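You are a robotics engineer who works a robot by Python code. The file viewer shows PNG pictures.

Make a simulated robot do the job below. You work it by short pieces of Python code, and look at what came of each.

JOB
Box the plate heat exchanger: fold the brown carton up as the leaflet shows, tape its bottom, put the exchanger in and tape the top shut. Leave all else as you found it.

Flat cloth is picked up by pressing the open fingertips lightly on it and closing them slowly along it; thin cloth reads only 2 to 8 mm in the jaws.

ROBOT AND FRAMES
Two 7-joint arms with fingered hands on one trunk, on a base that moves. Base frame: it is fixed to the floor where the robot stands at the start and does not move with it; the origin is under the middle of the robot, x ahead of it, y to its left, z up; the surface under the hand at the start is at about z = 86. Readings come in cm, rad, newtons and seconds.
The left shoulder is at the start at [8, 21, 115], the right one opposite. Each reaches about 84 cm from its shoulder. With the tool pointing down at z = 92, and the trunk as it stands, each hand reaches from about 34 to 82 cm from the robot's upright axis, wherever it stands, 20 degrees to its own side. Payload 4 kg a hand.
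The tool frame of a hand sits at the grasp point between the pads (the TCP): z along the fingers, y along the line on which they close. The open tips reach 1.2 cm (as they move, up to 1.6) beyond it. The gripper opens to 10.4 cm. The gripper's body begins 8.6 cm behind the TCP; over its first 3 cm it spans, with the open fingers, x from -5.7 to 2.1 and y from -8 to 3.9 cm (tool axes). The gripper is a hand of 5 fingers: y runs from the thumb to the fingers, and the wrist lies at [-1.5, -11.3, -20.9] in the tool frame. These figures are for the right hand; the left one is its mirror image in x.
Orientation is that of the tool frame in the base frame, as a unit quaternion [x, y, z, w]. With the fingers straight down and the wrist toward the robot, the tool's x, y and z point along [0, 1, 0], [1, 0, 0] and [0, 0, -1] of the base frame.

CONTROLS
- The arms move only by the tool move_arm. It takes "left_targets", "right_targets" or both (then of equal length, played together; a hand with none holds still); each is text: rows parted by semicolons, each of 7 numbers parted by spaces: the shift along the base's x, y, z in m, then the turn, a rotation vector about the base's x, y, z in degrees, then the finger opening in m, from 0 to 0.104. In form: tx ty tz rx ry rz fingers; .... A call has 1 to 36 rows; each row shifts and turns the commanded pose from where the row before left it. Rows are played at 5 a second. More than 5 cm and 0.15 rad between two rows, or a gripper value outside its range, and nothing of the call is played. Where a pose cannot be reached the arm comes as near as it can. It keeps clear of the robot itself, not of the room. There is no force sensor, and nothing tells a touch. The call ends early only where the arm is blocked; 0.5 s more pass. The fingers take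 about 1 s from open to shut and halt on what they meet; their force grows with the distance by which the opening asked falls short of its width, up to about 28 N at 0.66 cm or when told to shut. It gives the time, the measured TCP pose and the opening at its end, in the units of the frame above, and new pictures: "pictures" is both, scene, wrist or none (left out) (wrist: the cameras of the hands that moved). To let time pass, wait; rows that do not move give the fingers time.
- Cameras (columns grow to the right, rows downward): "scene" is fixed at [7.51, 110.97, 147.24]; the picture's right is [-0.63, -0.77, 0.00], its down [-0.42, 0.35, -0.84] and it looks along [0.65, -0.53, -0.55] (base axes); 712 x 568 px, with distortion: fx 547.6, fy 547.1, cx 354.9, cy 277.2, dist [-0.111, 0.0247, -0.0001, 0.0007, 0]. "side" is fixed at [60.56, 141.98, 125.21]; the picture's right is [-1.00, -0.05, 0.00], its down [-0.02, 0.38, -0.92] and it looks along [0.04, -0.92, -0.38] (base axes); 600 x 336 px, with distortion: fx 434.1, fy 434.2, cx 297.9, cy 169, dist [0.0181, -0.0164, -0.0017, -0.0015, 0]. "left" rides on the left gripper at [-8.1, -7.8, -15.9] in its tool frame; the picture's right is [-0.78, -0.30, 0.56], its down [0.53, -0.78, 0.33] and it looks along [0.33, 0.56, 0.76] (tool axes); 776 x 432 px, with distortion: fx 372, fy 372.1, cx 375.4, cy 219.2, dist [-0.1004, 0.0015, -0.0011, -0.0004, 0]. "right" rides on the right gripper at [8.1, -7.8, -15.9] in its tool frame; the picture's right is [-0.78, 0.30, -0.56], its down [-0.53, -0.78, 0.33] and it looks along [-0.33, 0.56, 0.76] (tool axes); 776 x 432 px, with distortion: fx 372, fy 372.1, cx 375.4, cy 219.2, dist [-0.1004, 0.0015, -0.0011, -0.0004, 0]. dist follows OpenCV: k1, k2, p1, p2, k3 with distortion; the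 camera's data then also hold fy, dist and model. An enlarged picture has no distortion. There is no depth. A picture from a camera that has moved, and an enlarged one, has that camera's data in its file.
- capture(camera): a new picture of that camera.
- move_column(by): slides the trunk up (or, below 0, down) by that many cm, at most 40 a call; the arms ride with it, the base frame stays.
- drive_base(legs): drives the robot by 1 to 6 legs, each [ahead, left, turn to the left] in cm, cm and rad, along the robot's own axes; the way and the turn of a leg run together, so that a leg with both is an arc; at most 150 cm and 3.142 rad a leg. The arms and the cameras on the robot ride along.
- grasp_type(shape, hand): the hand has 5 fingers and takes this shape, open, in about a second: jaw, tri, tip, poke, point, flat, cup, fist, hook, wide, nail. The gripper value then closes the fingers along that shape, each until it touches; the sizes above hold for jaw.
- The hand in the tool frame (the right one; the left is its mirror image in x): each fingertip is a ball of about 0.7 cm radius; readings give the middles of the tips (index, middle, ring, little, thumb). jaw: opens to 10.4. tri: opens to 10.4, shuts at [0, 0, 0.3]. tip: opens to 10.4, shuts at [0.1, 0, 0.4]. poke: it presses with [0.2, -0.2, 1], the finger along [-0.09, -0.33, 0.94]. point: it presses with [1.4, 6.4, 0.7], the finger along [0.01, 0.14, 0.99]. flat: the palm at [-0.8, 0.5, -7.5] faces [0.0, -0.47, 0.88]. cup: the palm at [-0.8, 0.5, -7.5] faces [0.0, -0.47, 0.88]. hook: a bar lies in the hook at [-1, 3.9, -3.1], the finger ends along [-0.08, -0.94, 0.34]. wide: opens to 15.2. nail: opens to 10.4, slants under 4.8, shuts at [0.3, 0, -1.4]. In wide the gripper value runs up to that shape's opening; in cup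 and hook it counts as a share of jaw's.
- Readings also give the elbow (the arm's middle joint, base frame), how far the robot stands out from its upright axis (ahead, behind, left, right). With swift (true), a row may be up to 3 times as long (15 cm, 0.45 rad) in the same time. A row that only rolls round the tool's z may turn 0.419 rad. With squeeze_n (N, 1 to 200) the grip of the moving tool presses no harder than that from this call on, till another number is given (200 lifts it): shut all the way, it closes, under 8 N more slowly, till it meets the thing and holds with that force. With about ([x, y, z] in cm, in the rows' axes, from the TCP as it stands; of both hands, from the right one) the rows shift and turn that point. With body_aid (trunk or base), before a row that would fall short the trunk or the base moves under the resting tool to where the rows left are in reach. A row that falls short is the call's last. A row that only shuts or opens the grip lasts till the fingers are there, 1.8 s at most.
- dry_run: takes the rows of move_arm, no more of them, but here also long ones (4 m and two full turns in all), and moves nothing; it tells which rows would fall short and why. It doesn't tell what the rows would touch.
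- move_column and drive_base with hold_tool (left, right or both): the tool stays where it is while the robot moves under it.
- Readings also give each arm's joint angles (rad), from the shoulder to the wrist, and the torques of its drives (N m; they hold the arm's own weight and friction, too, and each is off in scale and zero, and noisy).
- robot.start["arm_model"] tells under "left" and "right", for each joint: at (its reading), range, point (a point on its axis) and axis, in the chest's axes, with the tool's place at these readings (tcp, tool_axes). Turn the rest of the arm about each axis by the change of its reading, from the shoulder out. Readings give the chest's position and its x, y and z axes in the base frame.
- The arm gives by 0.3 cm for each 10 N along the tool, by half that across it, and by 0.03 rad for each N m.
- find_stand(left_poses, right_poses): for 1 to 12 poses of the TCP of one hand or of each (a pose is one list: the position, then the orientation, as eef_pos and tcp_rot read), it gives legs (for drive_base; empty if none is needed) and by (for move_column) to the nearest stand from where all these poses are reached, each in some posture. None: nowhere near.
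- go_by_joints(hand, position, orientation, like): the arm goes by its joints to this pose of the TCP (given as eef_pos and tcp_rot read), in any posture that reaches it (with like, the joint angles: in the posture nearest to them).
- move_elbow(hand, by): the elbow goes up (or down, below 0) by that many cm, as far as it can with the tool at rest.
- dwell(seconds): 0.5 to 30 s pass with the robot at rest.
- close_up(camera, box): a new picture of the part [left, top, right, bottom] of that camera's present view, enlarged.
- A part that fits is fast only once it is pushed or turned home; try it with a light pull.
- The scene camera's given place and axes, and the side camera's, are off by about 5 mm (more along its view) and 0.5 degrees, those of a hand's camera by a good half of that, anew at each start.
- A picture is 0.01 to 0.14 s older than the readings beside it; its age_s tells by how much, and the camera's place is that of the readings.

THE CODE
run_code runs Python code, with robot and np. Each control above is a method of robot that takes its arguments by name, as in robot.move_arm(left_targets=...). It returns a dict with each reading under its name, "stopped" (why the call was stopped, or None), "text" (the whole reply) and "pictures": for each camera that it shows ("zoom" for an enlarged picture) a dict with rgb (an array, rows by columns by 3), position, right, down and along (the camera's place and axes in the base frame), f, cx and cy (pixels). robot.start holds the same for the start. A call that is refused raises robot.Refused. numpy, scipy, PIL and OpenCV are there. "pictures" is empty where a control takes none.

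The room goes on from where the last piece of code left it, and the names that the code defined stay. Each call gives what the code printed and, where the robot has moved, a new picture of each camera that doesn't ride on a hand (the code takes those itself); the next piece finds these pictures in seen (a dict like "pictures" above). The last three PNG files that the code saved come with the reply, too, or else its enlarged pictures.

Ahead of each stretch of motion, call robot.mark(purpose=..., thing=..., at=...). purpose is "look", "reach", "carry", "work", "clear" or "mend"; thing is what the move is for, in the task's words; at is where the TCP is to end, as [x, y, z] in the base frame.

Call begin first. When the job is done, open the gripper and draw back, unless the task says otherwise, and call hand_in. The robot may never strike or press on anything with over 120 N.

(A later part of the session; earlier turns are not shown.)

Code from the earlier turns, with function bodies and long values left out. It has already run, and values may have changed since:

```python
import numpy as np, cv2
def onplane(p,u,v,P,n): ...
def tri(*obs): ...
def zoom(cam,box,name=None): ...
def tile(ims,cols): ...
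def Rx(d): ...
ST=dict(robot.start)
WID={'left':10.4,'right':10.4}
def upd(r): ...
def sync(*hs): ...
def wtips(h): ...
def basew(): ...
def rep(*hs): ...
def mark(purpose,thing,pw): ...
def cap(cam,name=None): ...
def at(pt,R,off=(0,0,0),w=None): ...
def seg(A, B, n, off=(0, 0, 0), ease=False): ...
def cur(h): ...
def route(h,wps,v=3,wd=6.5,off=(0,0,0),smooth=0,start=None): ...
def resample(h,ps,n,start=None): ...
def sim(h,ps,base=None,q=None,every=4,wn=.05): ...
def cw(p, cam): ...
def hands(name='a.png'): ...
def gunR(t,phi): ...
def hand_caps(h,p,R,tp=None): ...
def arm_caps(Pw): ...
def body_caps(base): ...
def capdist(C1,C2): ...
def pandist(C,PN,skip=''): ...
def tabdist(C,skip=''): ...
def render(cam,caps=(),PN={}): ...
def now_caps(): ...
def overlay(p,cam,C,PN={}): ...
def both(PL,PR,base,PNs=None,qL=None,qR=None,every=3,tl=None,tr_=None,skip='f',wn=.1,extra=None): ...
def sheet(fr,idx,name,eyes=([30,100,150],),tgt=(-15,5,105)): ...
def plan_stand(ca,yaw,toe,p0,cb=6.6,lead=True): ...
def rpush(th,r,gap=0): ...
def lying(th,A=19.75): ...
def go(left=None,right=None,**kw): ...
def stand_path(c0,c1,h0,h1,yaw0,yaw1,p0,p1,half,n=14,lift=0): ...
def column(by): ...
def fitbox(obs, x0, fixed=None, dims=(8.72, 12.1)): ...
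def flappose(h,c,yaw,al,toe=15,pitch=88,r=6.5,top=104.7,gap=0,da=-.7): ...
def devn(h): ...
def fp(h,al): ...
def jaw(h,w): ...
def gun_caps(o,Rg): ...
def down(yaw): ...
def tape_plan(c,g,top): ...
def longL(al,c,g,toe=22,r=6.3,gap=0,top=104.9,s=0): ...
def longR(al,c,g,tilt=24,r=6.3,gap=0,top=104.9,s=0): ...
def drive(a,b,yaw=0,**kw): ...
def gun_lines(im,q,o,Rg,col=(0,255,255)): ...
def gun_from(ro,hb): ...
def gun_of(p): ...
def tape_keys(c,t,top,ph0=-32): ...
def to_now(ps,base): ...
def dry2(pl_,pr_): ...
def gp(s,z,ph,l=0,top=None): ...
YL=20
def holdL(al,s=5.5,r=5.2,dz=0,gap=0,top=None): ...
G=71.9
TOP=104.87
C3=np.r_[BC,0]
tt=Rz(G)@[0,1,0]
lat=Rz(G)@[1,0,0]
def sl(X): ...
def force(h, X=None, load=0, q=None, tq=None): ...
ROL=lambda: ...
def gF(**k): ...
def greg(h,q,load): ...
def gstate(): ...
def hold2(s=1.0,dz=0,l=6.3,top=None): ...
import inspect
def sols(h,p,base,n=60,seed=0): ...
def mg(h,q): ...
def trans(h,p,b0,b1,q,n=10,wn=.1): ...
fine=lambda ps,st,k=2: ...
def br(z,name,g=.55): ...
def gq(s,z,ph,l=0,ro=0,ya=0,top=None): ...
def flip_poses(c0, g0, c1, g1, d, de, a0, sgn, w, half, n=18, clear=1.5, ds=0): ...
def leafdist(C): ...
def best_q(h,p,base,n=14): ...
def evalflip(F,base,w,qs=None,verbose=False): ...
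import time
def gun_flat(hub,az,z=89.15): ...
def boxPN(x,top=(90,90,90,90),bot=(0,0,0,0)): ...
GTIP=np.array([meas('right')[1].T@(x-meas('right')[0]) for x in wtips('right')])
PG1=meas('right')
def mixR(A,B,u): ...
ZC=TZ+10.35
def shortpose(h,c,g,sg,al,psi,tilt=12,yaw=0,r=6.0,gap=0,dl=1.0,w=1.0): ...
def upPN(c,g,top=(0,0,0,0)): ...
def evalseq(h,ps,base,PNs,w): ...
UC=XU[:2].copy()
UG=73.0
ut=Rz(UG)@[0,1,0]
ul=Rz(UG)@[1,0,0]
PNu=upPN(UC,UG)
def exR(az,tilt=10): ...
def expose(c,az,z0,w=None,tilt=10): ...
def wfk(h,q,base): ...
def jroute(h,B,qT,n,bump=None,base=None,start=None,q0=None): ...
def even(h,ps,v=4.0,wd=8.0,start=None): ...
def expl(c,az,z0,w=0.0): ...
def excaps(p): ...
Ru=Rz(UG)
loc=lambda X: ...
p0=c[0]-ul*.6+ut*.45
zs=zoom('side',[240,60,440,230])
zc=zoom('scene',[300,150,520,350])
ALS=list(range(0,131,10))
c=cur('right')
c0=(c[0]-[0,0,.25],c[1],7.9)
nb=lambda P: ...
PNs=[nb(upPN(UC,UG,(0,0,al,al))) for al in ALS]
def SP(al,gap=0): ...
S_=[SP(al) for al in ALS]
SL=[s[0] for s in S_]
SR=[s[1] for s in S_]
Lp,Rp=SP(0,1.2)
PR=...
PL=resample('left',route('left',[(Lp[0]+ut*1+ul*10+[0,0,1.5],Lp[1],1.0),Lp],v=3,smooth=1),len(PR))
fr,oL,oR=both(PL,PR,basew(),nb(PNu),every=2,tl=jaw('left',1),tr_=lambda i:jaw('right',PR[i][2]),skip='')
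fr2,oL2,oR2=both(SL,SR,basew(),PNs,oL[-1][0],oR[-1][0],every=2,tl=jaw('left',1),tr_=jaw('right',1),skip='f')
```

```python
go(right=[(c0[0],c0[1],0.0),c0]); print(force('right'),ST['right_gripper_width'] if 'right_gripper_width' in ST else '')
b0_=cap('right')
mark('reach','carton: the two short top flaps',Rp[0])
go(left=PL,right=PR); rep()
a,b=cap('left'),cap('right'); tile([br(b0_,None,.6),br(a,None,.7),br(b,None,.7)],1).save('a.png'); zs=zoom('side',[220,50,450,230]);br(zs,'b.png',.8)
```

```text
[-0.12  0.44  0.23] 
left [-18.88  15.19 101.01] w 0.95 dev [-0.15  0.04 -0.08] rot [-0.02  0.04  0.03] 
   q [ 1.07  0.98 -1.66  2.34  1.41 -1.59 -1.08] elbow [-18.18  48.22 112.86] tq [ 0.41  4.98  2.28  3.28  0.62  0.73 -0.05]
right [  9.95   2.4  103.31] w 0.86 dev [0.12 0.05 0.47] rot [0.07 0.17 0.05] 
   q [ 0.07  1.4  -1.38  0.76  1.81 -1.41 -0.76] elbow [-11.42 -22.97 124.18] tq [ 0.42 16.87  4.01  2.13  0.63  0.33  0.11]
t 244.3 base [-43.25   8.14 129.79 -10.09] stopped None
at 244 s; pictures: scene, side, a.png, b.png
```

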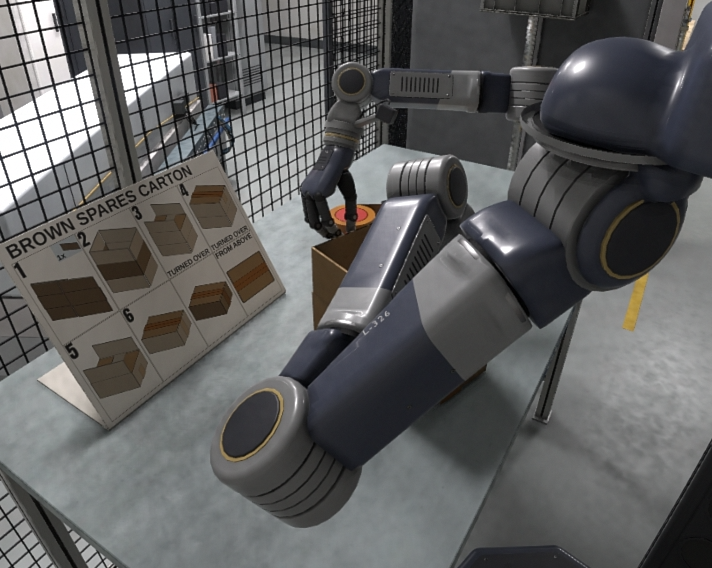

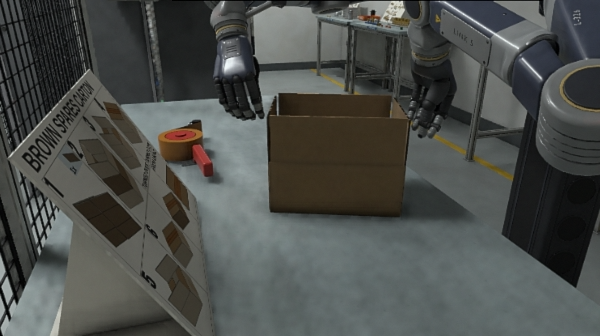

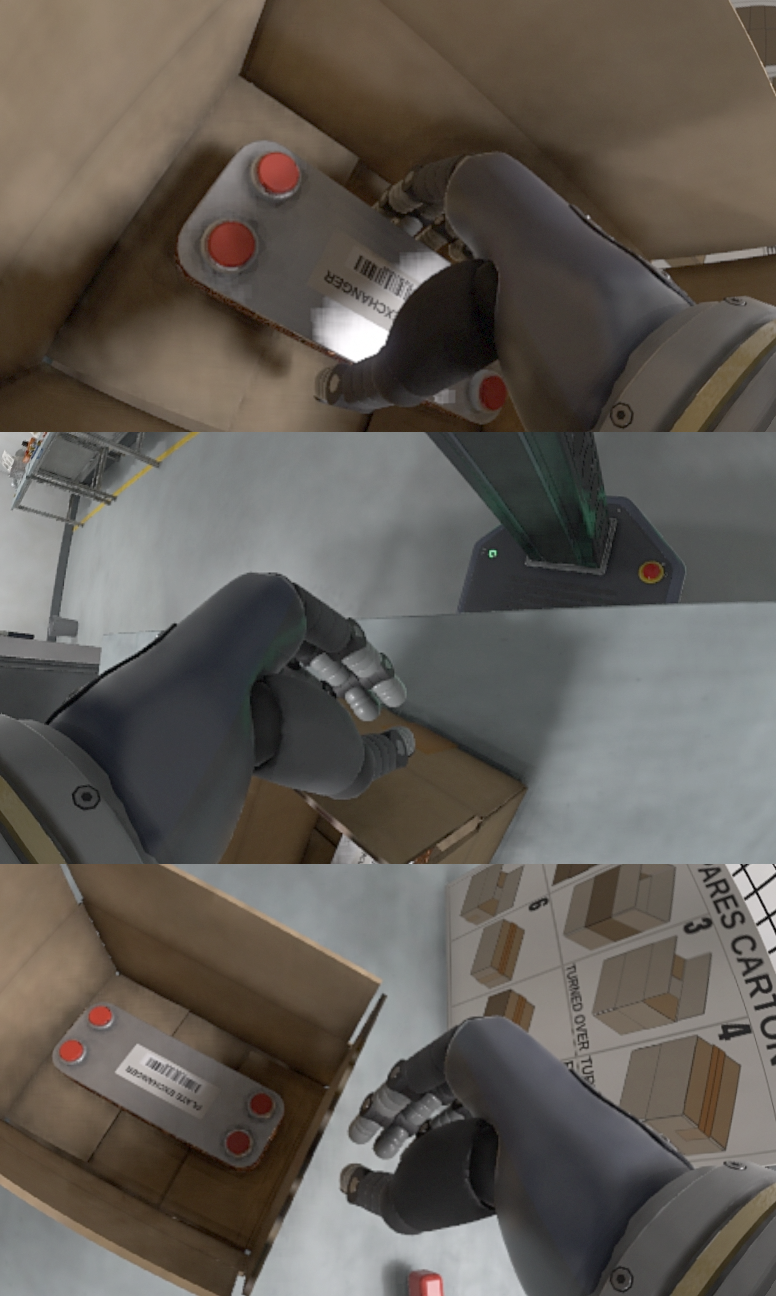

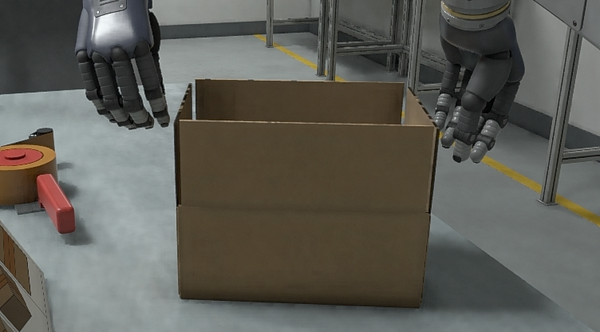

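```python
sync()
mark('work','carton: fold the short top flaps in',SR[-1][0])
go(left=SL,right=SR); rep(); print(force('left'),force('right'))
a,b=cap('left'),cap('right'); tile([br(a,None,.6),br(b,None,.6)],1).save('a.png')
upd(robot.dwell(seconds=6)); print(force('left'),force('right'))
```

```text
left [-9.57  9.3  94.12] w 0.9 dev [ 0.14 -0.31  0.18] rot [-0.22 -0.1  -0.2 ] 
   q [ 0.87  0.86 -1.65  1.93  1.18 -1.39 -0.9 ] elbow [-15.86  43.95 110.35] tq [-0.73  5.38  2.68  4.22  0.74  0.61  0.07]
right [-0.9   5.02 92.79] w 0.86 dev [-0.25 -0.   -0.1 ] rot [-0.1  -0.15  0.37] 
   q [ 0.34  1.23 -1.77  1.59  1.11 -0.9  -0.13] elbow [-15.85 -29.55 120.17] tq [-0.41 10.49  4.41  1.99 -0.15  0.37  0.07]
t 247.5 base [-43.48   8.32 129.83 -10.09] stopped None
[1.23 0.4  1.99] [-0.65  0.22  3.57]
[ 0.2  -1.49  1.8 ] [-0.55  1.36  1.72]
at 253 s; pictures: scene, side, a.png
```

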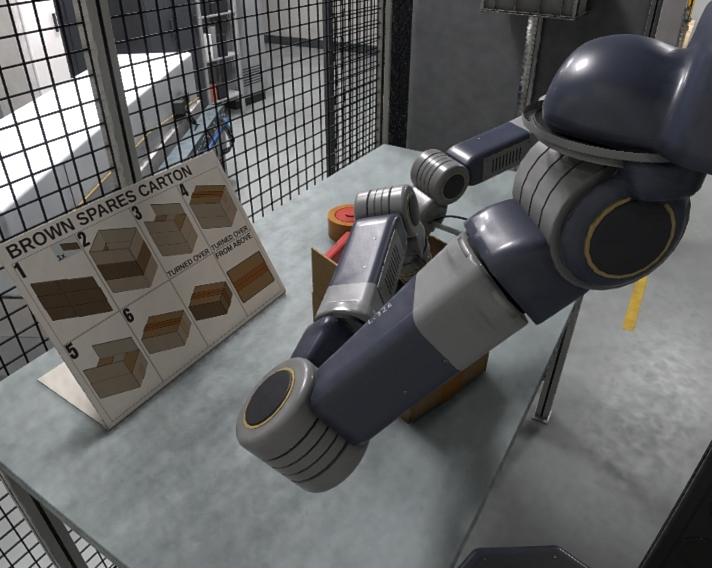

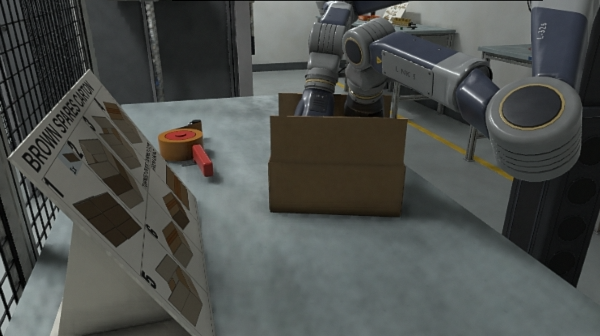

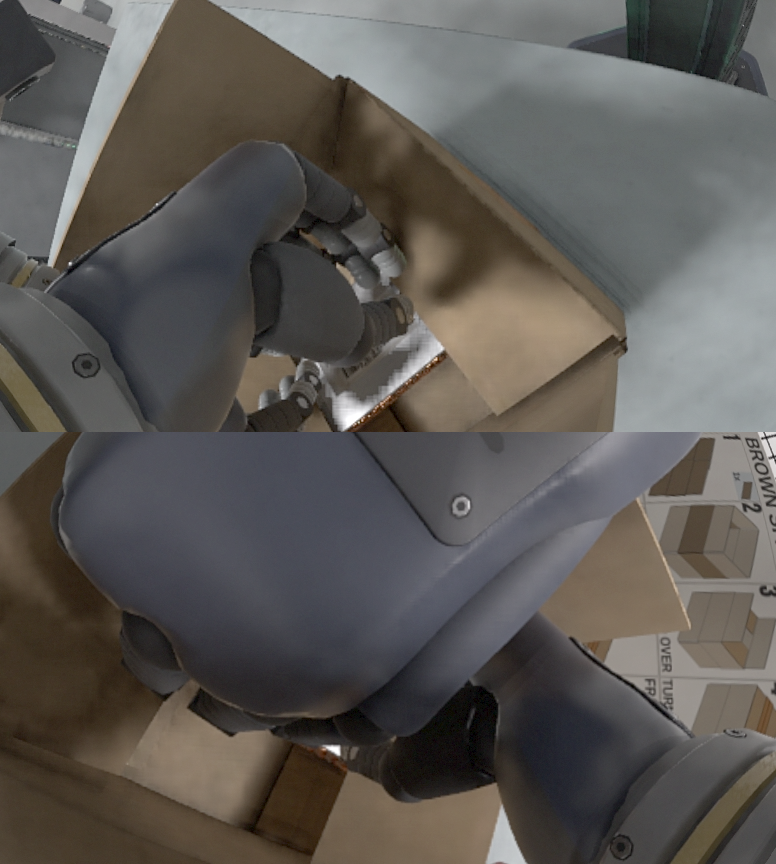

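```python
OLD=dict(C3=C3.copy(),TOP=TOP,G=G,tt=tt.copy(),lat=lat.copy())
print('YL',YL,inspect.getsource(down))
G=UG;tt=ut.copy();lat=ul.copy();TOP=96.8;C3=np.array([UC[0],UC[1],TOP]) if abs(OLD['C3'][2])>1 else np.array([UC[0],UC[1],0.]);print(OLD['C3'],C3, holdL(90)[0])
```

```text
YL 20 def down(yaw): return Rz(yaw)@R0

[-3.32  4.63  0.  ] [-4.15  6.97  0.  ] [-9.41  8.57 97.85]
at 253 s; pictures: none, as the robot has not moved
```

```python
def longRp(al,gap=0,s=-5.5,r=6.0):
    a=np.radians(al);up=np.array([0,0,1.]);y=ul;R=np.c_[np.cross(y,-up),y,-up]@Rx(np.interp(al,[0,60],[-24,-8]))
    d=up*np.cos(a)+ul*np.sin(a);n=-ul*np.cos(a)+up*np.sin(a);cr=np.array([*UC,ZC])-ul*8.55+ut*s
    return at(cr+d*r+n*(.85+gap),R,(jaw('right',1)[0]+jaw('right',1)[1])/2,1.0)
def astride(al,gap=0,dz=0):
    p=holdL(al,5.5,5.2,dz,gap);a=np.radians(al);u=8.45-5.2*np.sin(a)+(1+gap)*np.cos(a)
    half=(p[2]+1.5)/2*np.cos(np.radians(YL));return (p[0]+ul*max(0,u-half),p[1],p[2])
def ltips(w):
    T=jaw('left',min(w,10.4)).copy()
    if w>10.4: k=(w-10.4)/4.8;T[:4,1]+=2.4*k;T[4,1]-=2.4*k;T[:,2]-=1.75*k
    return T
cl=cur('left');cr_=cur('right');L9,R9=SP(95)
La=astride(0,.7);Rpp=longRp(0,1.2)
PL1=route('left',[SP(112)[0]+(2,),L9+(2,),(np.r_[L9[0][:2],107.5],L9[1],2.0),(La[0]+[0,0,8],La[1],15.2),(La[0]+[0,0,6.5],La[1],15.2)],v=3.2,wd=6,smooth=1)
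PR1=route('right',[SP(112)[1]+(2,),R9+(2,),(np.r_[R9[0][:2],107.5]-ul*1,R9[1],1.0),(Rpp[0]+[0,0,7.5]+ul*3,mixR(R9[1],Rpp[1],.8),1.0),(Rpp[0]+[0,0,4],Rpp[1],1.0),Rpp],v=3.4,wd=7,smooth=1)
print(len(PL1),len(PR1));PL1=PL1+[PL1[-1]]*(len(PR1)-len(PL1)) if len(PL1)<len(PR1) else PL1;PR1=resample('right',PR1,len(PL1))
P1=nb(upPN(UC,UG,(0,0,85,85)))
fr,oL,oR=both(PL1,PR1,basew(),{k:v for k,v in P1.items() if k not in('t2','t3')},every=2,tl=lambda i:ltips(PL1[i][2]),tr_=jaw('right',1),skip='')
aR=[0,10,20,30,38,44,49,53,56,58,60]; aL=[0,0,0,0,0,0,12,24,36,48,58]; hz=[6.5,6.5,6,4.8,2.6,0,0,0,0,0,0]
PL2=[astride(a,.7 if i<6 else 0,h_) for i,(a,h_) in enumerate(zip(aL,hz))];PR2=[longRp(a) for a in aR]
PN2=[nb(upPN(UC,UG,(r_,l_,85,85))) for r_,l_ in zip(aR,aL)]
print();fr2,oL2,oR2=both(PL2,PR2,basew(),PN2,oL[-1][0],oR[-1][0],every=1,tl=lambda i:ltips(PL2[i][2]),tr_=jaw('right',1),skip='')
for p,P in zip(PL2,PN2):
    C=hand_caps('left',*p[:2],ltips(p[2]));print(round(p[2],1),pandist(C[:8],{'t0':P['t0']}),pandist(C[8:10],{'t1':P['t1']}),[(Ru.T@(p[0]+p[1]@x-[*UC,ZC])).round(1) for x in ltips(p[2])[[1,4]]])
print(dry2(PL1+PL2,PR1+PR2))
```

```text
14 15
0 L 0.60(j6) R 0.85(j3) LR (1.8, 'pf') body (22.1, 'cb') tab (6.6, 'f') boxL [('t0', (2.7, 'f'))] boxR [('t0', (1.7, 'w'))]
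2 L 0.57(j6) R 0.93(j2) LR (1.4, 'pc') body (19.8, 'cb') tab (8.8, 'f') boxL [('t0', (2.5, 'f'))] boxR [('w2', (2.4, 'f'))]
4 L 0.54(j6) R 0.85(j6) LR (1.2, 'pc') body (17.2, 'cb') tab (13.3, 'f') boxL [('t0', (4.0, 'f'))] boxR [('t1', (3.5, 'f'))]
6 L 0.54(j4) R 0.75(j6) LR (3.7, 'pf') body (15.8, 'cb') tab (19.4, 'f') boxL [('t1', (4.5, 'f'))] boxR [('t0', (4.7, 'f'))]
8 L 0.50(j4) R 0.82(j6) LR (4.2, 'pp') body (14.9, 'cb') tab (20.2, 'f') boxL [('t1', (2.9, 'f'))] boxR [('t0', (2.9, 'f'))]
10 L 0.46(j4) R 0.79(j4) LR (4.0, 'ff') body (14.1, 'cb') tab (20.9, 'f') boxL [('t1', (2.6, 'f'))] boxR [('t0', (2.9, 'f'))]
12 L 0.42(j4) R 0.80(j6) LR (4.8, 'ff') body (13.7, 'cb') tab (18.5, 'f') boxL [('t1', (3.8, 'f'))] boxR [('t0', (1.3, 'f'))]
14 L 0.42(j4) R 0.80(j6) LR (5.6, 'ff') body (14.1, 'cb') tab (14.6, 'f') boxL [('t1', (2.7, 'f'))] boxR [('t0', (0.4, 'f'))]

0 L 0.42(j4) R 0.82(j6) LR (4.8, 'ff') body (14.1, 'cb') tab (14.6, 'f') boxL [('t1', (2.7, 'f'))] boxR [('t0', (-0.7, 'f'))]
1 L 0.42(j4) R 0.84(j6) LR (4.1, 'ff') body (14.1, 'cb') tab (14.7, 'f') boxL [('t0', (2.7, 'f'))] boxR [('t0', (-0.4, 'f'))]
2 L 0.42(j4) R 0.85(j6) LR (3.4, 'ff') body (14.3, 'cb') tab (14.7, 'f') boxL [('t0', (2.3, 'f'))] boxR [('t0', (-0.1, 'f'))]
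3 L 0.42(j4) R 0.86(j6) LR (2.4, 'ff') body (14.9, 'cb') tab (14.5, 'f') boxL [('t1', (1.3, 'f'))] boxR [('t0', (-0.1, 'f'))]
4 L 0.44(j4) R 0.87(j6) LR (1.7, 'ff') body (16.0, 'cb') tab (14.3, 'f') boxL [('t1', (0.1, 'f'))] boxR [('t0', (-0.1, 'f'))]
5 L 0.47(j4) R 0.87(j6) LR (1.8, 'ff') body (17.6, 'cb') tab (14.0, 'f') boxL [('t1', (-1.0, 'f'))] boxR [('t0', (-0.1, 'f'))]
6 L 0.46(j4) R 0.87(j6) LR (2.0, 'ff') body (17.3, 'cb') tab (13.7, 'f') boxL [('t1', (-0.9, 'f'))] boxR [('t0', (-0.1, 'f'))]
7 L 0.46(j4) R 0.87(j6) LR (2.0, 'ff') body (17.1, 'cb') tab (13.5, 'f') boxL [('t1', (-0.3, 'f'))] boxR [('t0', (-0.1, 'f'))]
8 L 0.45(j4) R 0.86(j6) LR (2.1, 'fp') body (16.8, 'cb') tab (13.3, 'f') boxL [('t1', (0.1, 'f'))] boxR [('t0', (-0.1, 'f'))]
9 L 0.46(j4) R 0.86(j6) LR (2.2, 'ff') body (16.9, 'cb') tab (13.1, 'f') boxL [('t1', (0.1, 'f'))] boxR [('t0', (-0.1, 'f'))]
10 L 0.46(j4) R 0.86(j6) LR (2.3, 'ff') body (17.2, 'cb') tab (13.0, 'f') boxL [('t0', (0.0, 'f'))] boxR [('t0', (-0.1, 'f'))]
15.2 {'t0': (3.4, 'f')} {'t1': (2.7, 'f')} [array([-5.1,  1.6, 11.7]), array([10.2,  8.4, 11.9])]
15.2 {'t0': (2.7, 'f')} {'t1': (2.7, 'f')} [array([-5.1,  1.6, 11.7]), array([10.2,  8.4, 11.9])]
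15.2 {'t0': (2.3, 'f')} {'t1': (2.3, 'f')} [array([-5.1,  1.6, 11.2]), array([10.2,  8.4, 11.4])]
15.2 {'t0': (1.8, 'f')} {'t1': (1.3, 'f')} [array([-5.1,  1.6, 10. ]), array([10.2,  8.4, 10.2])]
15.2 {'t0': (1.1, 'f')} {'t1': (0.1, 'f')} [array([-5.1,  1.6,  7.8]), array([10.2,  8.4,  8. ])]
15.2 {'t0': (0.2, 'f')} {'t1': (-1.0, 'f')} [array([-5.1,  1.6,  5.2]), array([10.2,  8.4,  5.4])]
15.2 {'t0': (2.0, 'f')} {'t1': (-0.9, 'f')} [array([-6.9,  1.6,  5.3]), array([8.4, 8.4, 5.5])]
13.9 {'t0': (2.2, 'f')} {'t1': (-0.3, 'f')} [array([-6.8,  1.8,  5.2]), array([7.3, 8.2, 5.4])]
11.7 {'t0': (1.5, 'f')} {'t1': (0.1, 'f')} [array([-5.8,  2.2,  4.8]), array([6.2, 7.8, 5. ])]
9.7 {'t0': (0.7, 'f')} {'t1': (0.1, 'f')} [array([-4.8,  2.6,  4.2]), array([5.3, 7.4, 4.4])]
8.2 {'t0': (0.0, 'f')} {'t1': (0.1, 'f')} [array([-4.1,  2.8,  3.6]), array([4.6, 7.2, 3.8])]
every row is in reach
at 254 s; pictures: scene, side
```

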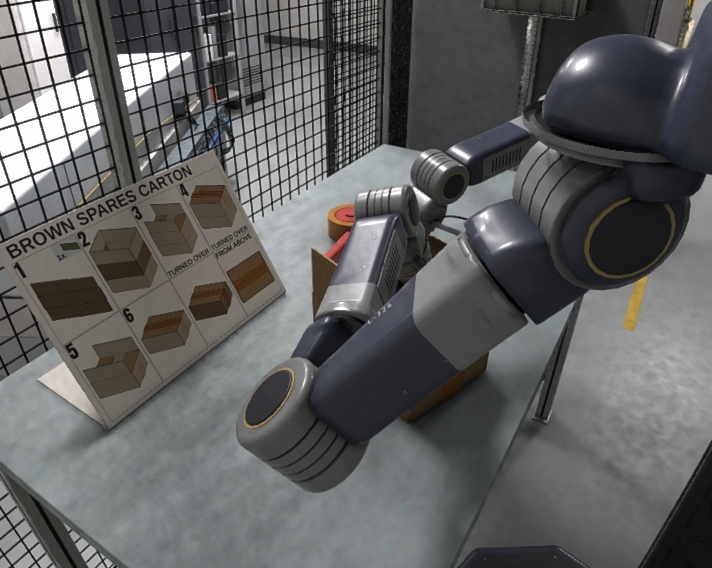

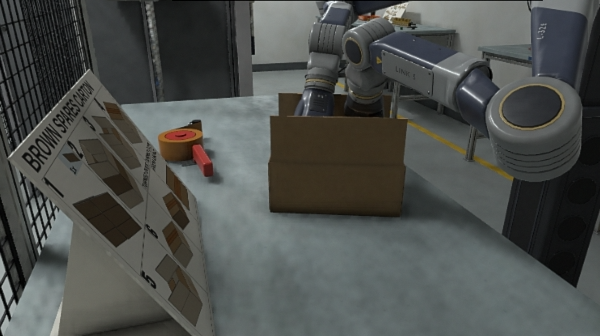

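```python
La=astride(0,1.0);Rpp=longRp(0,1.4,-7)
PL1=route('left',[SP(112)[0]+(2,),L9+(2,),(np.r_[L9[0][:2],107.5],L9[1],2.0),(La[0]+[0,0,8],La[1],15.2),(La[0]+[0,0,6.3],La[1],15.2)],v=3.2,wd=6,smooth=1)
PR1=route('right',[SP(112)[1]+(2,),R9+(2,),(np.r_[R9[0][:2],107.5]-ul*1-ut*.7,R9[1],1.0),(Rpp[0]+[0,0,7.5]+ul*3,mixR(R9[1],Rpp[1],.8),1.0),(Rpp[0]+[0,0,4],Rpp[1],1.0),Rpp],v=3.4,wd=7,smooth=1)
PL1=PL1+[PL1[-1]]*max(0,len(PR1)-len(PL1));PR1=resample('right',PR1,len(PL1))
d=dry2(PL1,PR1);print(d)
if d.startswith('every'):
    mark('reach','carton: the two long top flaps',Rpp[0])
    go(left=PL1,right=PR1); rep()
    print(np.array([Ru.T@(x-[*UC,ZC]) for x in wtips('left')]).round(1))
    a,b=cap('left'),cap('right'); tile([br(a,None,.6),br(b,None,.6)],1).save('a.png'); zs=zoom('side',[220,30,450,230]);br(zs,'b.png',.8)
```

```text
every row is in reach
left [ -8.62  10.81 106.74] w 15.16 dev [ 0.03 -0.26  0.14] rot [ 0.13  0.1  -0.17] 
   q [ 0.98  0.95 -1.31  2.15  1.35 -1.48 -0.33] elbow [-17.31  46.27 112.17] tq [-0.12  6.41  3.31  2.76  0.38  1.12  0.02]
right [ -1.59  -6.66 102.2 ] w 0.84 dev [-0.37 -0.12 -0.12] rot [-0.08  0.09 -0.09] 
   q [ 1.05  0.9  -1.45  1.66  1.8  -1.11 -1.09] elbow [-33.43 -36.12 111.12] tq [-0.92  9.32  4.81  3.99  0.99  0.48  0.13]
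t 257.2 base [-43.42   8.24 130.01 -10.09] stopped None
[[-5.6  3.1 11.8]
 [-5.   1.5 11.6]
 [-4.4 -0.1 11.9]
 [-3.3 -1.5 14.1]
 [10.4  8.3 11.8]]
at 257 s; pictures: scene, side, a.png, b.png
```

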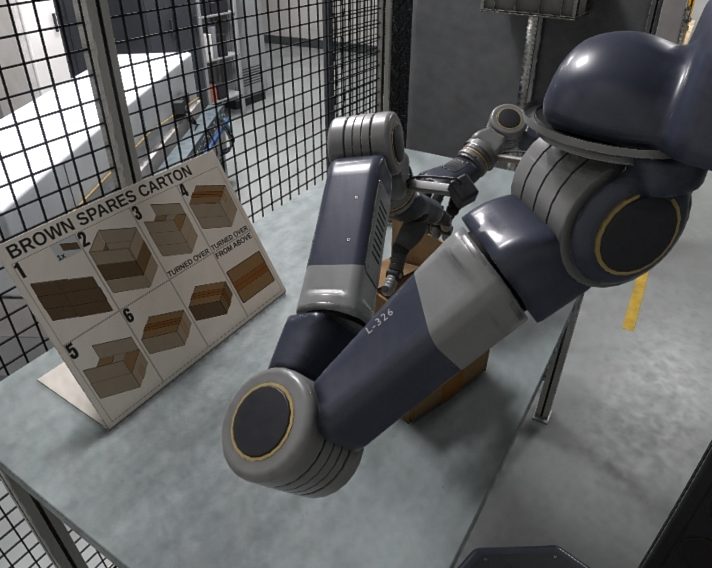

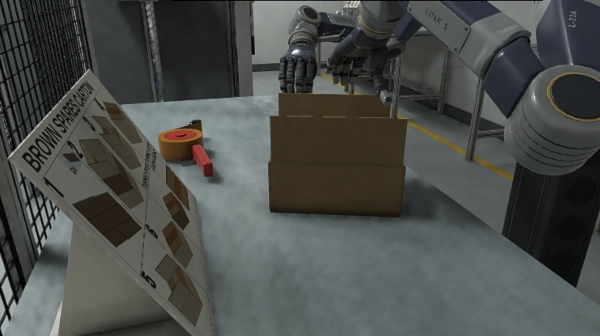

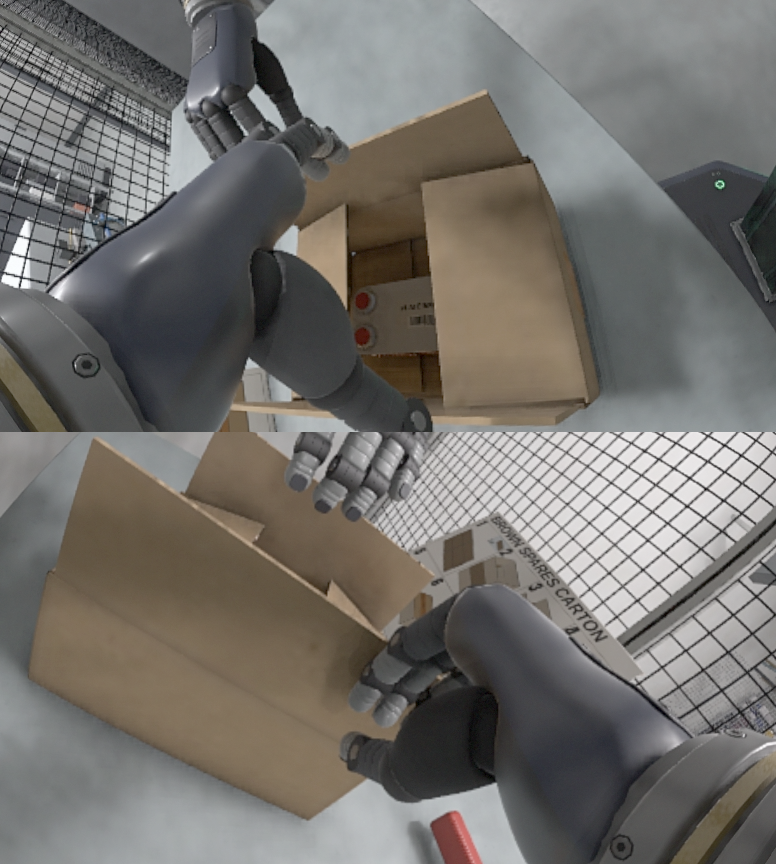

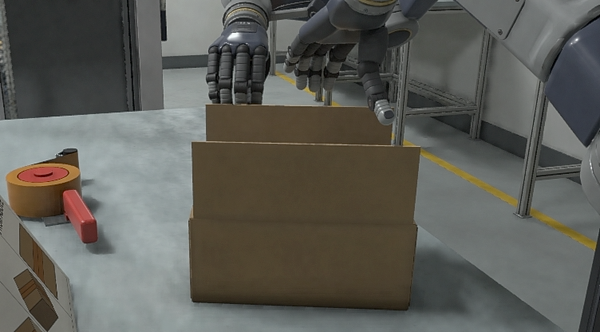

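```python
ql=cw(a,'left');qr=cw(b,'right');c3=np.array([*UC,ZC])
for nm,q_,u,v,l_ in[('near L',qr,264,91,8.2),('far L',qr,330,149,8.2),('near R',ql,422,183,-8.2),('far R',ql,346,205,-8.2)]:
    X=Ru.T@(onplane(q_,u,v,c3+ul*l_,ul)-c3);print(nm,X.round(1),np.degrees(np.arctan2(X[2],11.95-abs(X[1]))).round(0))
print(Ru.T@(tri((qr,264,91),(ql,443,404))[0]-c3))
```

```text
near L [8.2 4.6 2.3] 17.0
far L [ 8.2 -3.6  1.3] 9.0
near R [-8.2  3.5  1.5] 10.0
far R [-8.2 -4.2  1.9] 14.0
[8.46 4.44 2.26]
at 257 s; pictures: none, as the robot has not moved
```

```python
TK=[(-13.3,-4.5,-28),(-13.3,-2.5,-27),(-13.3,-.5,-24),(-12,1,-17),(-9,1,-8),(-6,1,0),(-3,1,7),(0,1,13),(3,1,19),(6,1,25),(9,1,32),(12,1,42),(13.3,-.5,52),(13.3,-3,54),(13.3,-5.5,52),(13.5,-5.7,43),(13.6,-5.7,35)]
TP=[gp(*k) for k in TK]; TPf=fine(TP[1:],TP[0],2)
qG=np.array([.3,1.48,-1.83,.68,1.37,-.75,.58]);res=[];t0=time.time()
for ba in(-48,-52,-56):
  for bb in(4,10,16):
    for by in(-5,-15,-25):
      for bz in(118,126):
        base=np.array([ba,bb,bz,by],float)
        Pc=gun_flat((12,-20),10,105);Pc=(Pc[0],Pc[1],0.0);app=seg(Pc,TP[0],8)
        o0=sim('right',[Pc]*2+app+[TP[0]],base,np.array([.6,1.4,-1.6,1.1,1.2,-.9,.6]),0,.1)
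        if o0[-1][1]>.2: continue
        o=sim('right',TPf,base,o0[-1][0],0,.1);err=max(x[1]+x[2]/3 for x in o)
        if err>.3: continue
        oL=sim('left',[holdL(90)]*3+[hold2(2)]*2,base,np.array(ST['left_joint angles']),0,.1)
        Q=np.array([x[0] for x in o]);mR=min(mg('right',q)[0] for q in Q)
        C=[hand_caps('right',*TPf[i][:2],GTIP)+arm_caps(o[i][3])+gun_caps(*gun_of(TPf[i])) for i in(0,20,24,27)]
        res.append((round(mR,2),ba,bb,by,bz,round(np.abs(np.diff(Q,axis=0)).max(),2),round(mg('left',oL[-1][0])[0],2),round(oL[-1][1],1),min(capdist([c for c in C_ if c[3]!='u'],body_caps(base)) for C_ in C),min(tabdist([c for c in C_ if c[3]!='c']) for C_ in C),Q[0],Q[-5]))
res.sort(key=lambda r:-r[0])
for r in res[:16]: print(*r)
print(time.time()-t0)
```

```text
0.45 -48 4 -15 126 0.63 0.46 0.0 (0.2, 'ab') (5.8, 'f') [ 0.04  0.97 -0.88  0.76  1.51 -0.7   1.39] [ 0.19 -0.71 -0.65  1.83  2.03 -0.75 -1.27]
0.45 -52 4 -5 126 0.48 0.47 0.0 (-0.4, 'ab') (5.8, 'f') [ 0.22  0.97 -0.87  0.75  1.52 -0.71  1.37] [ 0.36 -0.7  -0.62  1.84  2.02 -0.77 -1.25]
0.37 -48 4 -25 118 0.4 0.29 0.0 (-0.0, 'gb') (5.8, 'f') [-0.22  1.17 -0.81  0.62  1.51 -0.81  1.45] [-1.25 -0.29  0.03  2.03  0.71  0.16  0.46]
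0.37 -48 4 -25 126 0.66 0.2 0.0 (1.3, 'ab') (5.8, 'f') [-0.3   1.09 -0.71  0.41  1.62 -0.74  1.15] [ 0.08 -0.57 -0.73  1.78  2.02 -0.68 -1.19]
0.37 -52 4 -15 118 0.44 0.37 0.0 (4.0, 'gb') (5.8, 'f') [-0.05  1.17 -0.81  0.61  1.51 -0.81  1.44] [-1.1  -0.29  0.05  2.02  0.74  0.16  0.44]
0.37 -52 4 -15 126 0.66 0.44 0.0 (1.1, 'ab') (5.8, 'f') [-0.13  1.1  -0.71  0.4   1.62 -0.74  1.14] [ 0.26 -0.56 -0.74  1.78  2.02 -0.68 -1.19]
0.37 -52 16 -5 126 0.2 0.62 0.0 (-5.4, 'ab') (5.8, 'f') [ 0.39  1.01 -0.82  0.64  1.67 -0.91  1.11] [ 0.61 -0.71 -0.26  1.93  1.83 -1.26 -0.84]
0.36 -48 10 -15 126 0.26 0.55 0.0 (0.1, 'ab') (5.8, 'f') [ 0.14  0.97 -0.87  0.74  1.59 -0.8   1.27] [ 0.27 -0.75 -0.44  1.9   1.9  -0.99 -1.05]
0.36 -48 16 -15 126 0.21 0.64 0.0 (-3.7, 'ab') (5.8, 'f') [ 0.22  1.   -0.83  0.66  1.66 -0.9   1.13] [ 0.44 -0.73 -0.28  1.94  1.82 -1.25 -0.86]
0.36 -52 10 -5 126 0.25 0.54 0.0 (-2.6, 'ab') (5.8, 'f') [ 0.32  0.98 -0.86  0.72  1.6  -0.81  1.25] [ 0.46 -0.74 -0.42  1.91  1.89 -1.01 -1.03]
0.36 -56 4 -5 118 0.66 0.36 0.0 (9.5, 'gb') (5.8, 'f') [ 0.13  1.18 -0.8   0.6   1.52 -0.82  1.42] [-1.13 -0.31  0.23  2.03  0.92  0.19  0.31]
0.35 -56 4 -5 126 0.53 0.44 0.0 (0.2, 'ab') (5.8, 'f') [ 0.05  1.1  -0.7   0.39  1.63 -0.75  1.12] [ 0.45 -0.57 -0.72  1.78  1.99 -0.71 -1.15]
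0.34 -48 10 -25 126 0.27 0.34 0.0 (2.2, 'ab') (5.8, 'f') [-0.21  1.11 -0.7   0.38  1.67 -0.84  1.05] [ 0.21 -0.63 -0.55  1.85  1.84 -0.94 -0.96]
0.33 -52 10 -15 126 0.27 0.53 0.0 (0.8, 'ab') (5.8, 'f') [-0.04  1.11 -0.69  0.37  1.66 -0.84  1.04] [ 0.38 -0.62 -0.55  1.85  1.84 -0.94 -0.96]
0.31 -48 4 -5 126 0.61 0.49 0.0 (-0.7, 'ab') (5.8, 'f') [ 0.37  0.88 -1.    1.01  1.41 -0.7   1.54] [ 0.27 -0.83 -0.55  1.88  2.09 -0.83 -1.36]
0.31 -56 10 -5 126 0.27 0.52 0.0 (-1.4, 'ab') (5.8, 'f') [ 0.14  1.12 -0.68  0.34  1.67 -0.85  1.02] [ 0.56 -0.62 -0.53  1.85  1.83 -0.96 -0.94]
16.68960452079773
at 257 s; pictures: none, as the robot has not moved
```

```python
bN=np.array(basew());Pg=(PG1[0]-[0,0,.3],PG1[1],0.0)
o=sim('right',[Pg]*3,bN,qG,0,.1);print('pickup',o[-1][0],o[-1][1])
app=route('right',[(Pg[0]+[0,0,8],Pg[1],0.0),gp(-16,-2,-28),TP[0]],start=Pg,smooth=1)
o0=sim('right',app,bN,o[-1][0],4,.1)
for k in(8,10,12):
  o1=sim('right',TPf[:k],bN,o0[-1][0],0,.1);print('k',k,sl(gun_of(TPf[k-1])[0]),o1[-1][0],min(mg('right',x[0])[0] for x in o1))
  for b2 in([-62,11,130,-16],[-60,8,130,-20],[-62,8,130,-16],[-64,10,130,-14]):
    b2=np.array(b2,float);o2=trans('right',TPf[k-1],bN,b2,o1[-1][0],10);o3=sim('right',TPf[k:],b2,o2[-1][0],0,.1);Q=np.array([x[0] for x in o2+o3])
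    oL=sim('left',[hold2(2)]*4,b2,np.array(ST['left_joint angles']),0,.1)
    C=[hand_caps('right',*TPf[k+i][:2],GTIP)+arm_caps(o3[i][3])+gun_caps(*gun_of(TPf[k+i])) for i in(-k+22,-k+25,-k+27)]
    print('  ',b2,'err %.1f'%max(x[1]+x[2]/3 for x in o2+o3),'mg %.2f'%min(mg('right',q)[0] for q in Q),'step %.2f'%np.abs(np.diff(Q,axis=0)).max(),Q[-5],'L',oL[-1][0][3].round(2),min(capdist([c for c in C_ if c[3]!='u'],body_caps(b2)) for C_ in C),min(tabdist([c for c in C_ if c[3]!='c']) for C_ in C))
```

```text
pickup [ 0.17  1.24 -1.66  0.39  1.26 -0.62  0.44] 7.105427357601002e-15
right 0 q [ 0.21  1.28 -1.64  0.49  1.2  -0.68  0.49] err 0.0 0.0 elb [-14. -27. 122.] wr [ 15. -21. 113.]
right 4 q [ 0.27  1.33 -1.43  0.6   1.2  -0.87  0.56] err 0.0 0.0 elb [-14. -28. 123.] wr [ 15. -22. 119.]
right 8 q [ 0.28  1.25 -1.23  0.62  1.31 -0.95  0.73] err 0.0 0.0 elb [-15. -28. 120.] wr [ 15. -23. 119.]
right 12 q [ 0.32  1.12 -1.08  0.72  1.4  -0.95  0.96] err 0.0 0.0 elb [-17. -28. 116.] wr [ 13. -23. 116.]
right 16 q [ 0.33  0.94 -0.96  0.86  1.46 -0.86  1.22] err 0.0 0.0 elb [-20. -27. 111.] wr [ 10. -21. 112.]
right 20 q [ 0.37  0.73 -0.92  1.01  1.42 -0.75  1.34] err 0.0 0.0 elb [-24. -25. 107.] wr [  5. -18. 107.]
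k 8 [-9.  0.  1.] [ 0.58  0.5  -1.    1.57  1.03 -0.71  1.43] 0.9987546735853787
   [-62.  11. 130. -16.] err 0.0 mg 0.17 step 0.31 [ 0.47 -0.17 -0.83  1.49  2.13 -0.75 -1.05] L 0.95 (7.2, 'ab') (9.6, 'w')
   [-60.   8. 130. -20.] err 0.0 mg 0.26 step 0.37 [ 0.59 -0.23 -1.05  1.47  2.11 -0.72 -1.1 ] L 1.11 (5.5, 'ab') (9.6, 'w')
   [-62.   8. 130. -16.] err 0.0 mg 0.19 step 0.36 [ 0.58 -0.18 -1.03  1.46  2.2  -0.68 -1.14] L 0.93 (7.0, 'ab') (9.6, 'w')
   [-64.  10. 130. -14.] err 0.5 mg 0.00 step 0.35 [ 0.33 -0.09 -0.78  1.45  2.29 -0.66 -1.14] L 0.77 (9.5, 'ab') (9.6, 'w')
k 10 [-6.  0.  1.] [ 0.69  0.3  -1.05  1.74  0.93 -0.7   1.29] 0.8247181331120976
   [-62.  11. 130. -16.] err 0.0 mg 0.68 step 0.28 [ 0.62 -0.21 -0.93  1.49  2.06 -0.79 -1.01] L 0.95 (5.7, 'ab') (9.6, 'w')
   [-60.   8. 130. -20.] err 0.0 mg 0.72 step 0.46 [ 0.78 -0.33 -1.11  1.47  1.93 -0.82 -1.03] L 1.11 (2.2, 'ab') (9.6, 'w')
   [-62.   8. 130. -16.] err 0.0 mg 0.69 step 0.43 [ 0.79 -0.26 -1.13  1.46  2.04 -0.76 -1.07] L 0.93 (4.0, 'ab') (9.6, 'w')
   [-64.  10. 130. -14.] err 0.0 mg 0.59 step 0.31 [ 0.49 -0.1  -0.91  1.45  2.25 -0.68 -1.11] L 0.77 (8.8, 'ab') (9.6, 'w')
k 12 [-3.  0.  1.] [ 0.83  0.04 -1.09  1.88  0.9  -0.74  1.01] 0.6860471297350532
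   [-62.  11. 130. -16.] err 0.0 mg 0.75 step 0.30 [ 0.77 -0.26 -1.01  1.49  1.97 -0.84 -0.98] L 0.95 (3.9, 'ab') (9.6, 'w')
   [-60.   8. 130. -20.] err 0.0 mg 0.51 step 0.26 [ 0.68  0.53 -2.05  1.47  0.88  0.65  0.8 ] L 1.11 (17.0, 'gb') (9.6, 'w')
   [-62.   8. 130. -16.] err 0.0 mg 0.52 step 0.30 [ 0.72  0.54 -2.04  1.46  0.9   0.66  0.8 ] L 0.93 (19.3, 'gb') (9.6, 'w')
   [-64.  10. 130. -14.] err 0.0 mg 0.68 step 0.32 [ 0.67 -0.13 -1.04  1.45  2.18 -0.71 -1.08] L 0.77 (7.7, 'ab') (9.6, 'w')
at 257 s; pictures: none, as the robot has not moved
```

```python
bT=bN-[0,0,8.5,0]
o=sim('right',[Pg]*3,bT,qG,0,.1);o0=sim('right',app,bT,o[-1][0],0,.1);o1=sim('right',TPf[:10],bT,o0[-1][0],3,.1)
b2=np.array([-62.5,10,121.5,-16]);o2=trans('right',TPf[9],bT,b2,o1[-1][0],10);o3=sim('right',TPf[10:],b2,o2[-1][0],4,.1)
print(sim('left',[holdL(90)]*4,bT,np.array(ST['left_joint angles']),0,.1)[-1][0],sim('left',[hold2(2)]*4,b2,np.array(ST['left_joint angles']),0,.1)[-1][0])
sync()
aR=[0,10,20,30,38,44,49,53,56,58,60]; aL=[0,0,0,0,0,0,12,24,36,48,58]; hz=[6.3,6.3,6,4.8,2.6,0,0,0,0,0,0]
PL2=[astride(a,1.0 if i<6 else 0,h_) for i,(a,h_) in enumerate(zip(aL,hz))];PR2=[longRp(a,0,-7) for a in aR]
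d=dry2(PL2,PR2);print(d)
if d.startswith('every'):
    mark('work','carton: fold the long top flaps in',PL2[-1][0])
    go(left=PL2,right=PR2); rep(); print(force('left'),force('right'))
    a,b=cap('left'),cap('right'); tile([br(a,None,.6),br(b,None,.6)],1).save('a.png'); zs=zoom('side',[220,60,450,230]);br(zs,'b.png',.8)
```

```text
right 0 q [ 0.43  0.86 -0.97  1.22  1.32 -0.85  1.65] err 0.0 0.0 elb [-22. -28. 101.] wr [  5. -18. 108.]
right 3 q [ 0.44  0.88 -0.95  1.31  1.26 -0.87  1.71] err 0.0 0.0 elb [-22. -28. 102.] wr [  4. -18. 111.]
right 6 q [ 0.53  0.77 -0.98  1.59  1.06 -0.84  1.75] err 0.0 0.0 elb [-25. -28.  99.] wr [ -1. -16. 113.]
right 9 q [ 0.64  0.55 -1.05  1.88  0.82 -0.81  1.69] err 0.0 0.0 elb [-30. -26.  95.] wr [ -9. -14. 112.]
right 0 q [ 0.09  1.01 -0.81  0.99  1.39 -0.55  1.16] err 0.0 0.0 elb [-38. -23. 104.] wr [-11. -13. 112.]
right 4 q [ 0.23  0.77 -0.89  1.42  1.03 -0.45  1.3 ] err 0.0 0.0 elb [-44. -23.  99.] wr [-20. -10. 110.]
right 8 q [ 0.32  0.49 -0.96  1.72  0.79 -0.39  1.2 ] err 0.0 0.0 elb [-51. -21.  95.] wr [-28.  -8. 108.]
right 12 q [ 0.82  0.35 -1.6   1.89  1.05 -0.07  0.59] err 0.0 0.0 elb [-58. -23.  93.] wr [-35.  -6. 104.]
right 16 q [ 0.86  0.57 -1.94  1.78  1.01  0.36  0.67] err 0.0 0.0 elb [-55. -29.  97.] wr [-37.  -5.  98.]
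right 20 q [ 0.89  0.41 -1.77  1.79  1.12  0.05  0.66] err 0.0 0.0 elb [-58. -25.  94.] wr [-35.  -6. 100.]
right 21 q [ 0.89  0.3  -1.65  1.79  1.12 -0.11  0.64] err 0.0 0.0 elb [-59. -22.  93.] wr [-35.  -6. 100.]
[ 0.93  1.04 -1.4   2.15  1.34 -1.36 -0.24] [ 0.79  1.2  -1.1   1.02  1.81 -1.58 -1.33]
every row is in reach
STOPPED stopped in row 8 (left hand): the arm was blocked; the commanded pose is now the measured one
time_s: 259.0
left_eef_pos: [52.27, 64.37, 102.68]
left_tcp_rot: [0.986, 0.168, 0.012, 0.001]
left_width: 14.92
left_shape: wide
left_fingertips: [[-0.59, 8.22, -1.43], [1.19, 8.26, -1.3], [2.71, 8.51, -1.68], [4.41, 7.31, -3.27], [0.0, -7.85, -0.99]]
left_joint angles: [1.089, 0.822, -1.452, 2.155, 1.21, -1.433, -0.431]
left_joint torques: [0.55, 5.73, 3.35, 3.76, 0.35, 1.1, 0.0]
left_elbow: [31.14, 94.62, 109.16]
right_eef_pos: [64.71, 54.77, 101.71]
right_tcp_rot: [0.014, 0.993, 0.116, 0.006]
right_width: 0.87
right_shape: wide
right_fingertips: [[0.56, 1.22, 0.45], [-1.09, 1.56, 0.41], [-2.78, 1.26, 0.09], [-4.24, 1.47, -1.2], [-0.01, -1.31, 0.28]]
right_joint angles: [0.768, 1.066, -1.468, 1.635, 1.634, -0.993, -0.775]
right_joint torques: [0.5, 10.15, 4.74, 3.4, 0.63, 0.68, 0.11]
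right_elbow: [48.81, 14.51, 114.92]
left joints allow a turn about the tool's z of: [3.316, -1.396]
right joints allow a turn about the tool's z of: [3.142, -2.618]
trunk travel left (down, up): [-67.6, 16.4]
robot x, y, heading: [18.97, 52.08, 0.1]
stands out: [51.9, 27.0, 48.8, 48.1]
chest position: [19.49, 52.25, 129.77]
chest axes: [[0.9948, 0.102, -0.0038], [-0.102, 0.9948, -0.001], [0.0037, 0.0014, 1.0]]
stopped in row 8 (left hand): the arm was blocked; the commanded pose is now the measured one
Traceback (most recent call last):
  File "code159", line 12, in <module>
    go(left=PL2,right=PR2); rep(); print(force('left'),force('right'))
    ~~^^^^^^^^^^^^^^^^^^^^
  File "code49", line 10, in go
    return _go(O.get('left'),O.get('right'),**kw)
  File "code17", line 59, in go
    print('STOPPED',r['stopped']); print(r['text']); sync(*P_); raise RuntimeError('stopped')
                                                                ^^^^^^^^^^^^^^^^^^^^^^^^^^^^^
RuntimeError: stopped
at 259 s; pictures: scene, side
```

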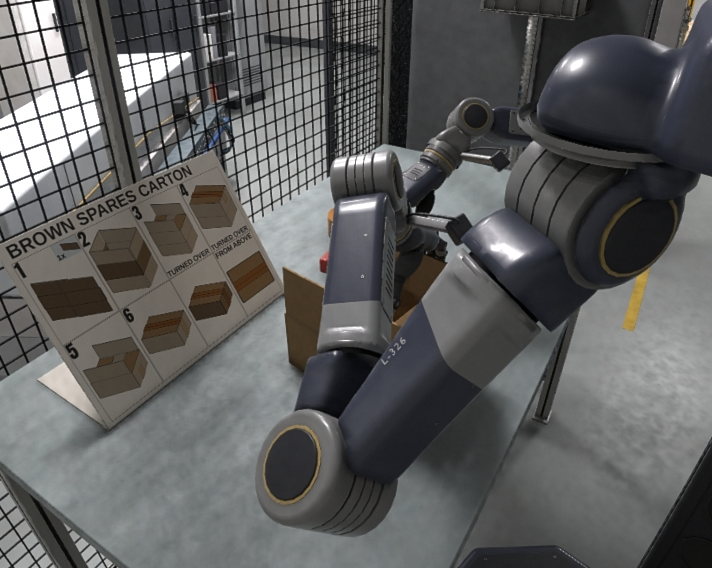

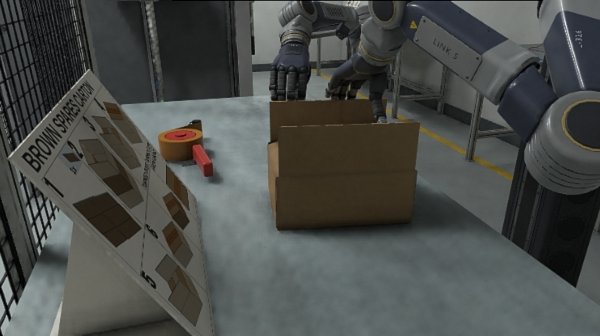

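```python
WID['left']=15.2;WID['right']=1.0
rep(); print(force('left'),force('right'))
a,b=cap('left'),cap('right'); tile([br(a,None,.6),br(b,None,.6)],1).save('a.png'); zs=zoom('side',[230,50,460,240]);br(zs,'b.png',.8); zc=zoom('scene',[260,190,500,400]);br(zc,'c.png',.7)
print(np.array([Ru.T@(x-[*UC,ZC]) for x in wtips('left')]).round(1));print(np.array([Ru.T@(x-[*UC,ZC]) for x in wtips('right')]).round(1))
```

```text
left [ -8.33  11.14 102.68] w 14.92 dev [0. 0. 0.] rot [0. 0. 0.] 
   q [ 1.09  0.82 -1.45  2.15  1.21 -1.43 -0.43] elbow [-20.48  45.98 109.16] tq [0.55 5.73 3.35 3.76 0.35 1.1  0.  ]
right [  1.05  -1.47 101.71] w 0.87 dev [0. 0. 0.] rot [0. 0. 0.] 
   q [ 0.77  1.07 -1.47  1.64  1.63 -0.99 -0.78] elbow [-25.15 -35.92 114.92] tq [ 0.5  10.15  4.74  3.4   0.63  0.68  0.11]
t 259.0 base [-43.16   8.34 129.77  -9.97] stopped stopped in row 8 (left hand): the arm was blocked; the commanded pose is now the measured one
[-0.21 -1.11 -1.04] [0.44 0.82 0.26]
[[-5.1  2.9  7.7]
 [-4.5  1.2  7.6]
 [-4.2 -0.3  8. ]
 [-2.5 -1.4  9.6]
 [10.1  8.   7.2]]
[[ -5.3  -6.9   5.1]
 [ -4.9  -8.5   5.2]
 [ -5.3 -10.2   5.5]
 [ -5.4 -11.7   6.8]
 [ -7.8  -7.5   4.7]]
at 260 s; pictures: a.png, b.png, c.png
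```

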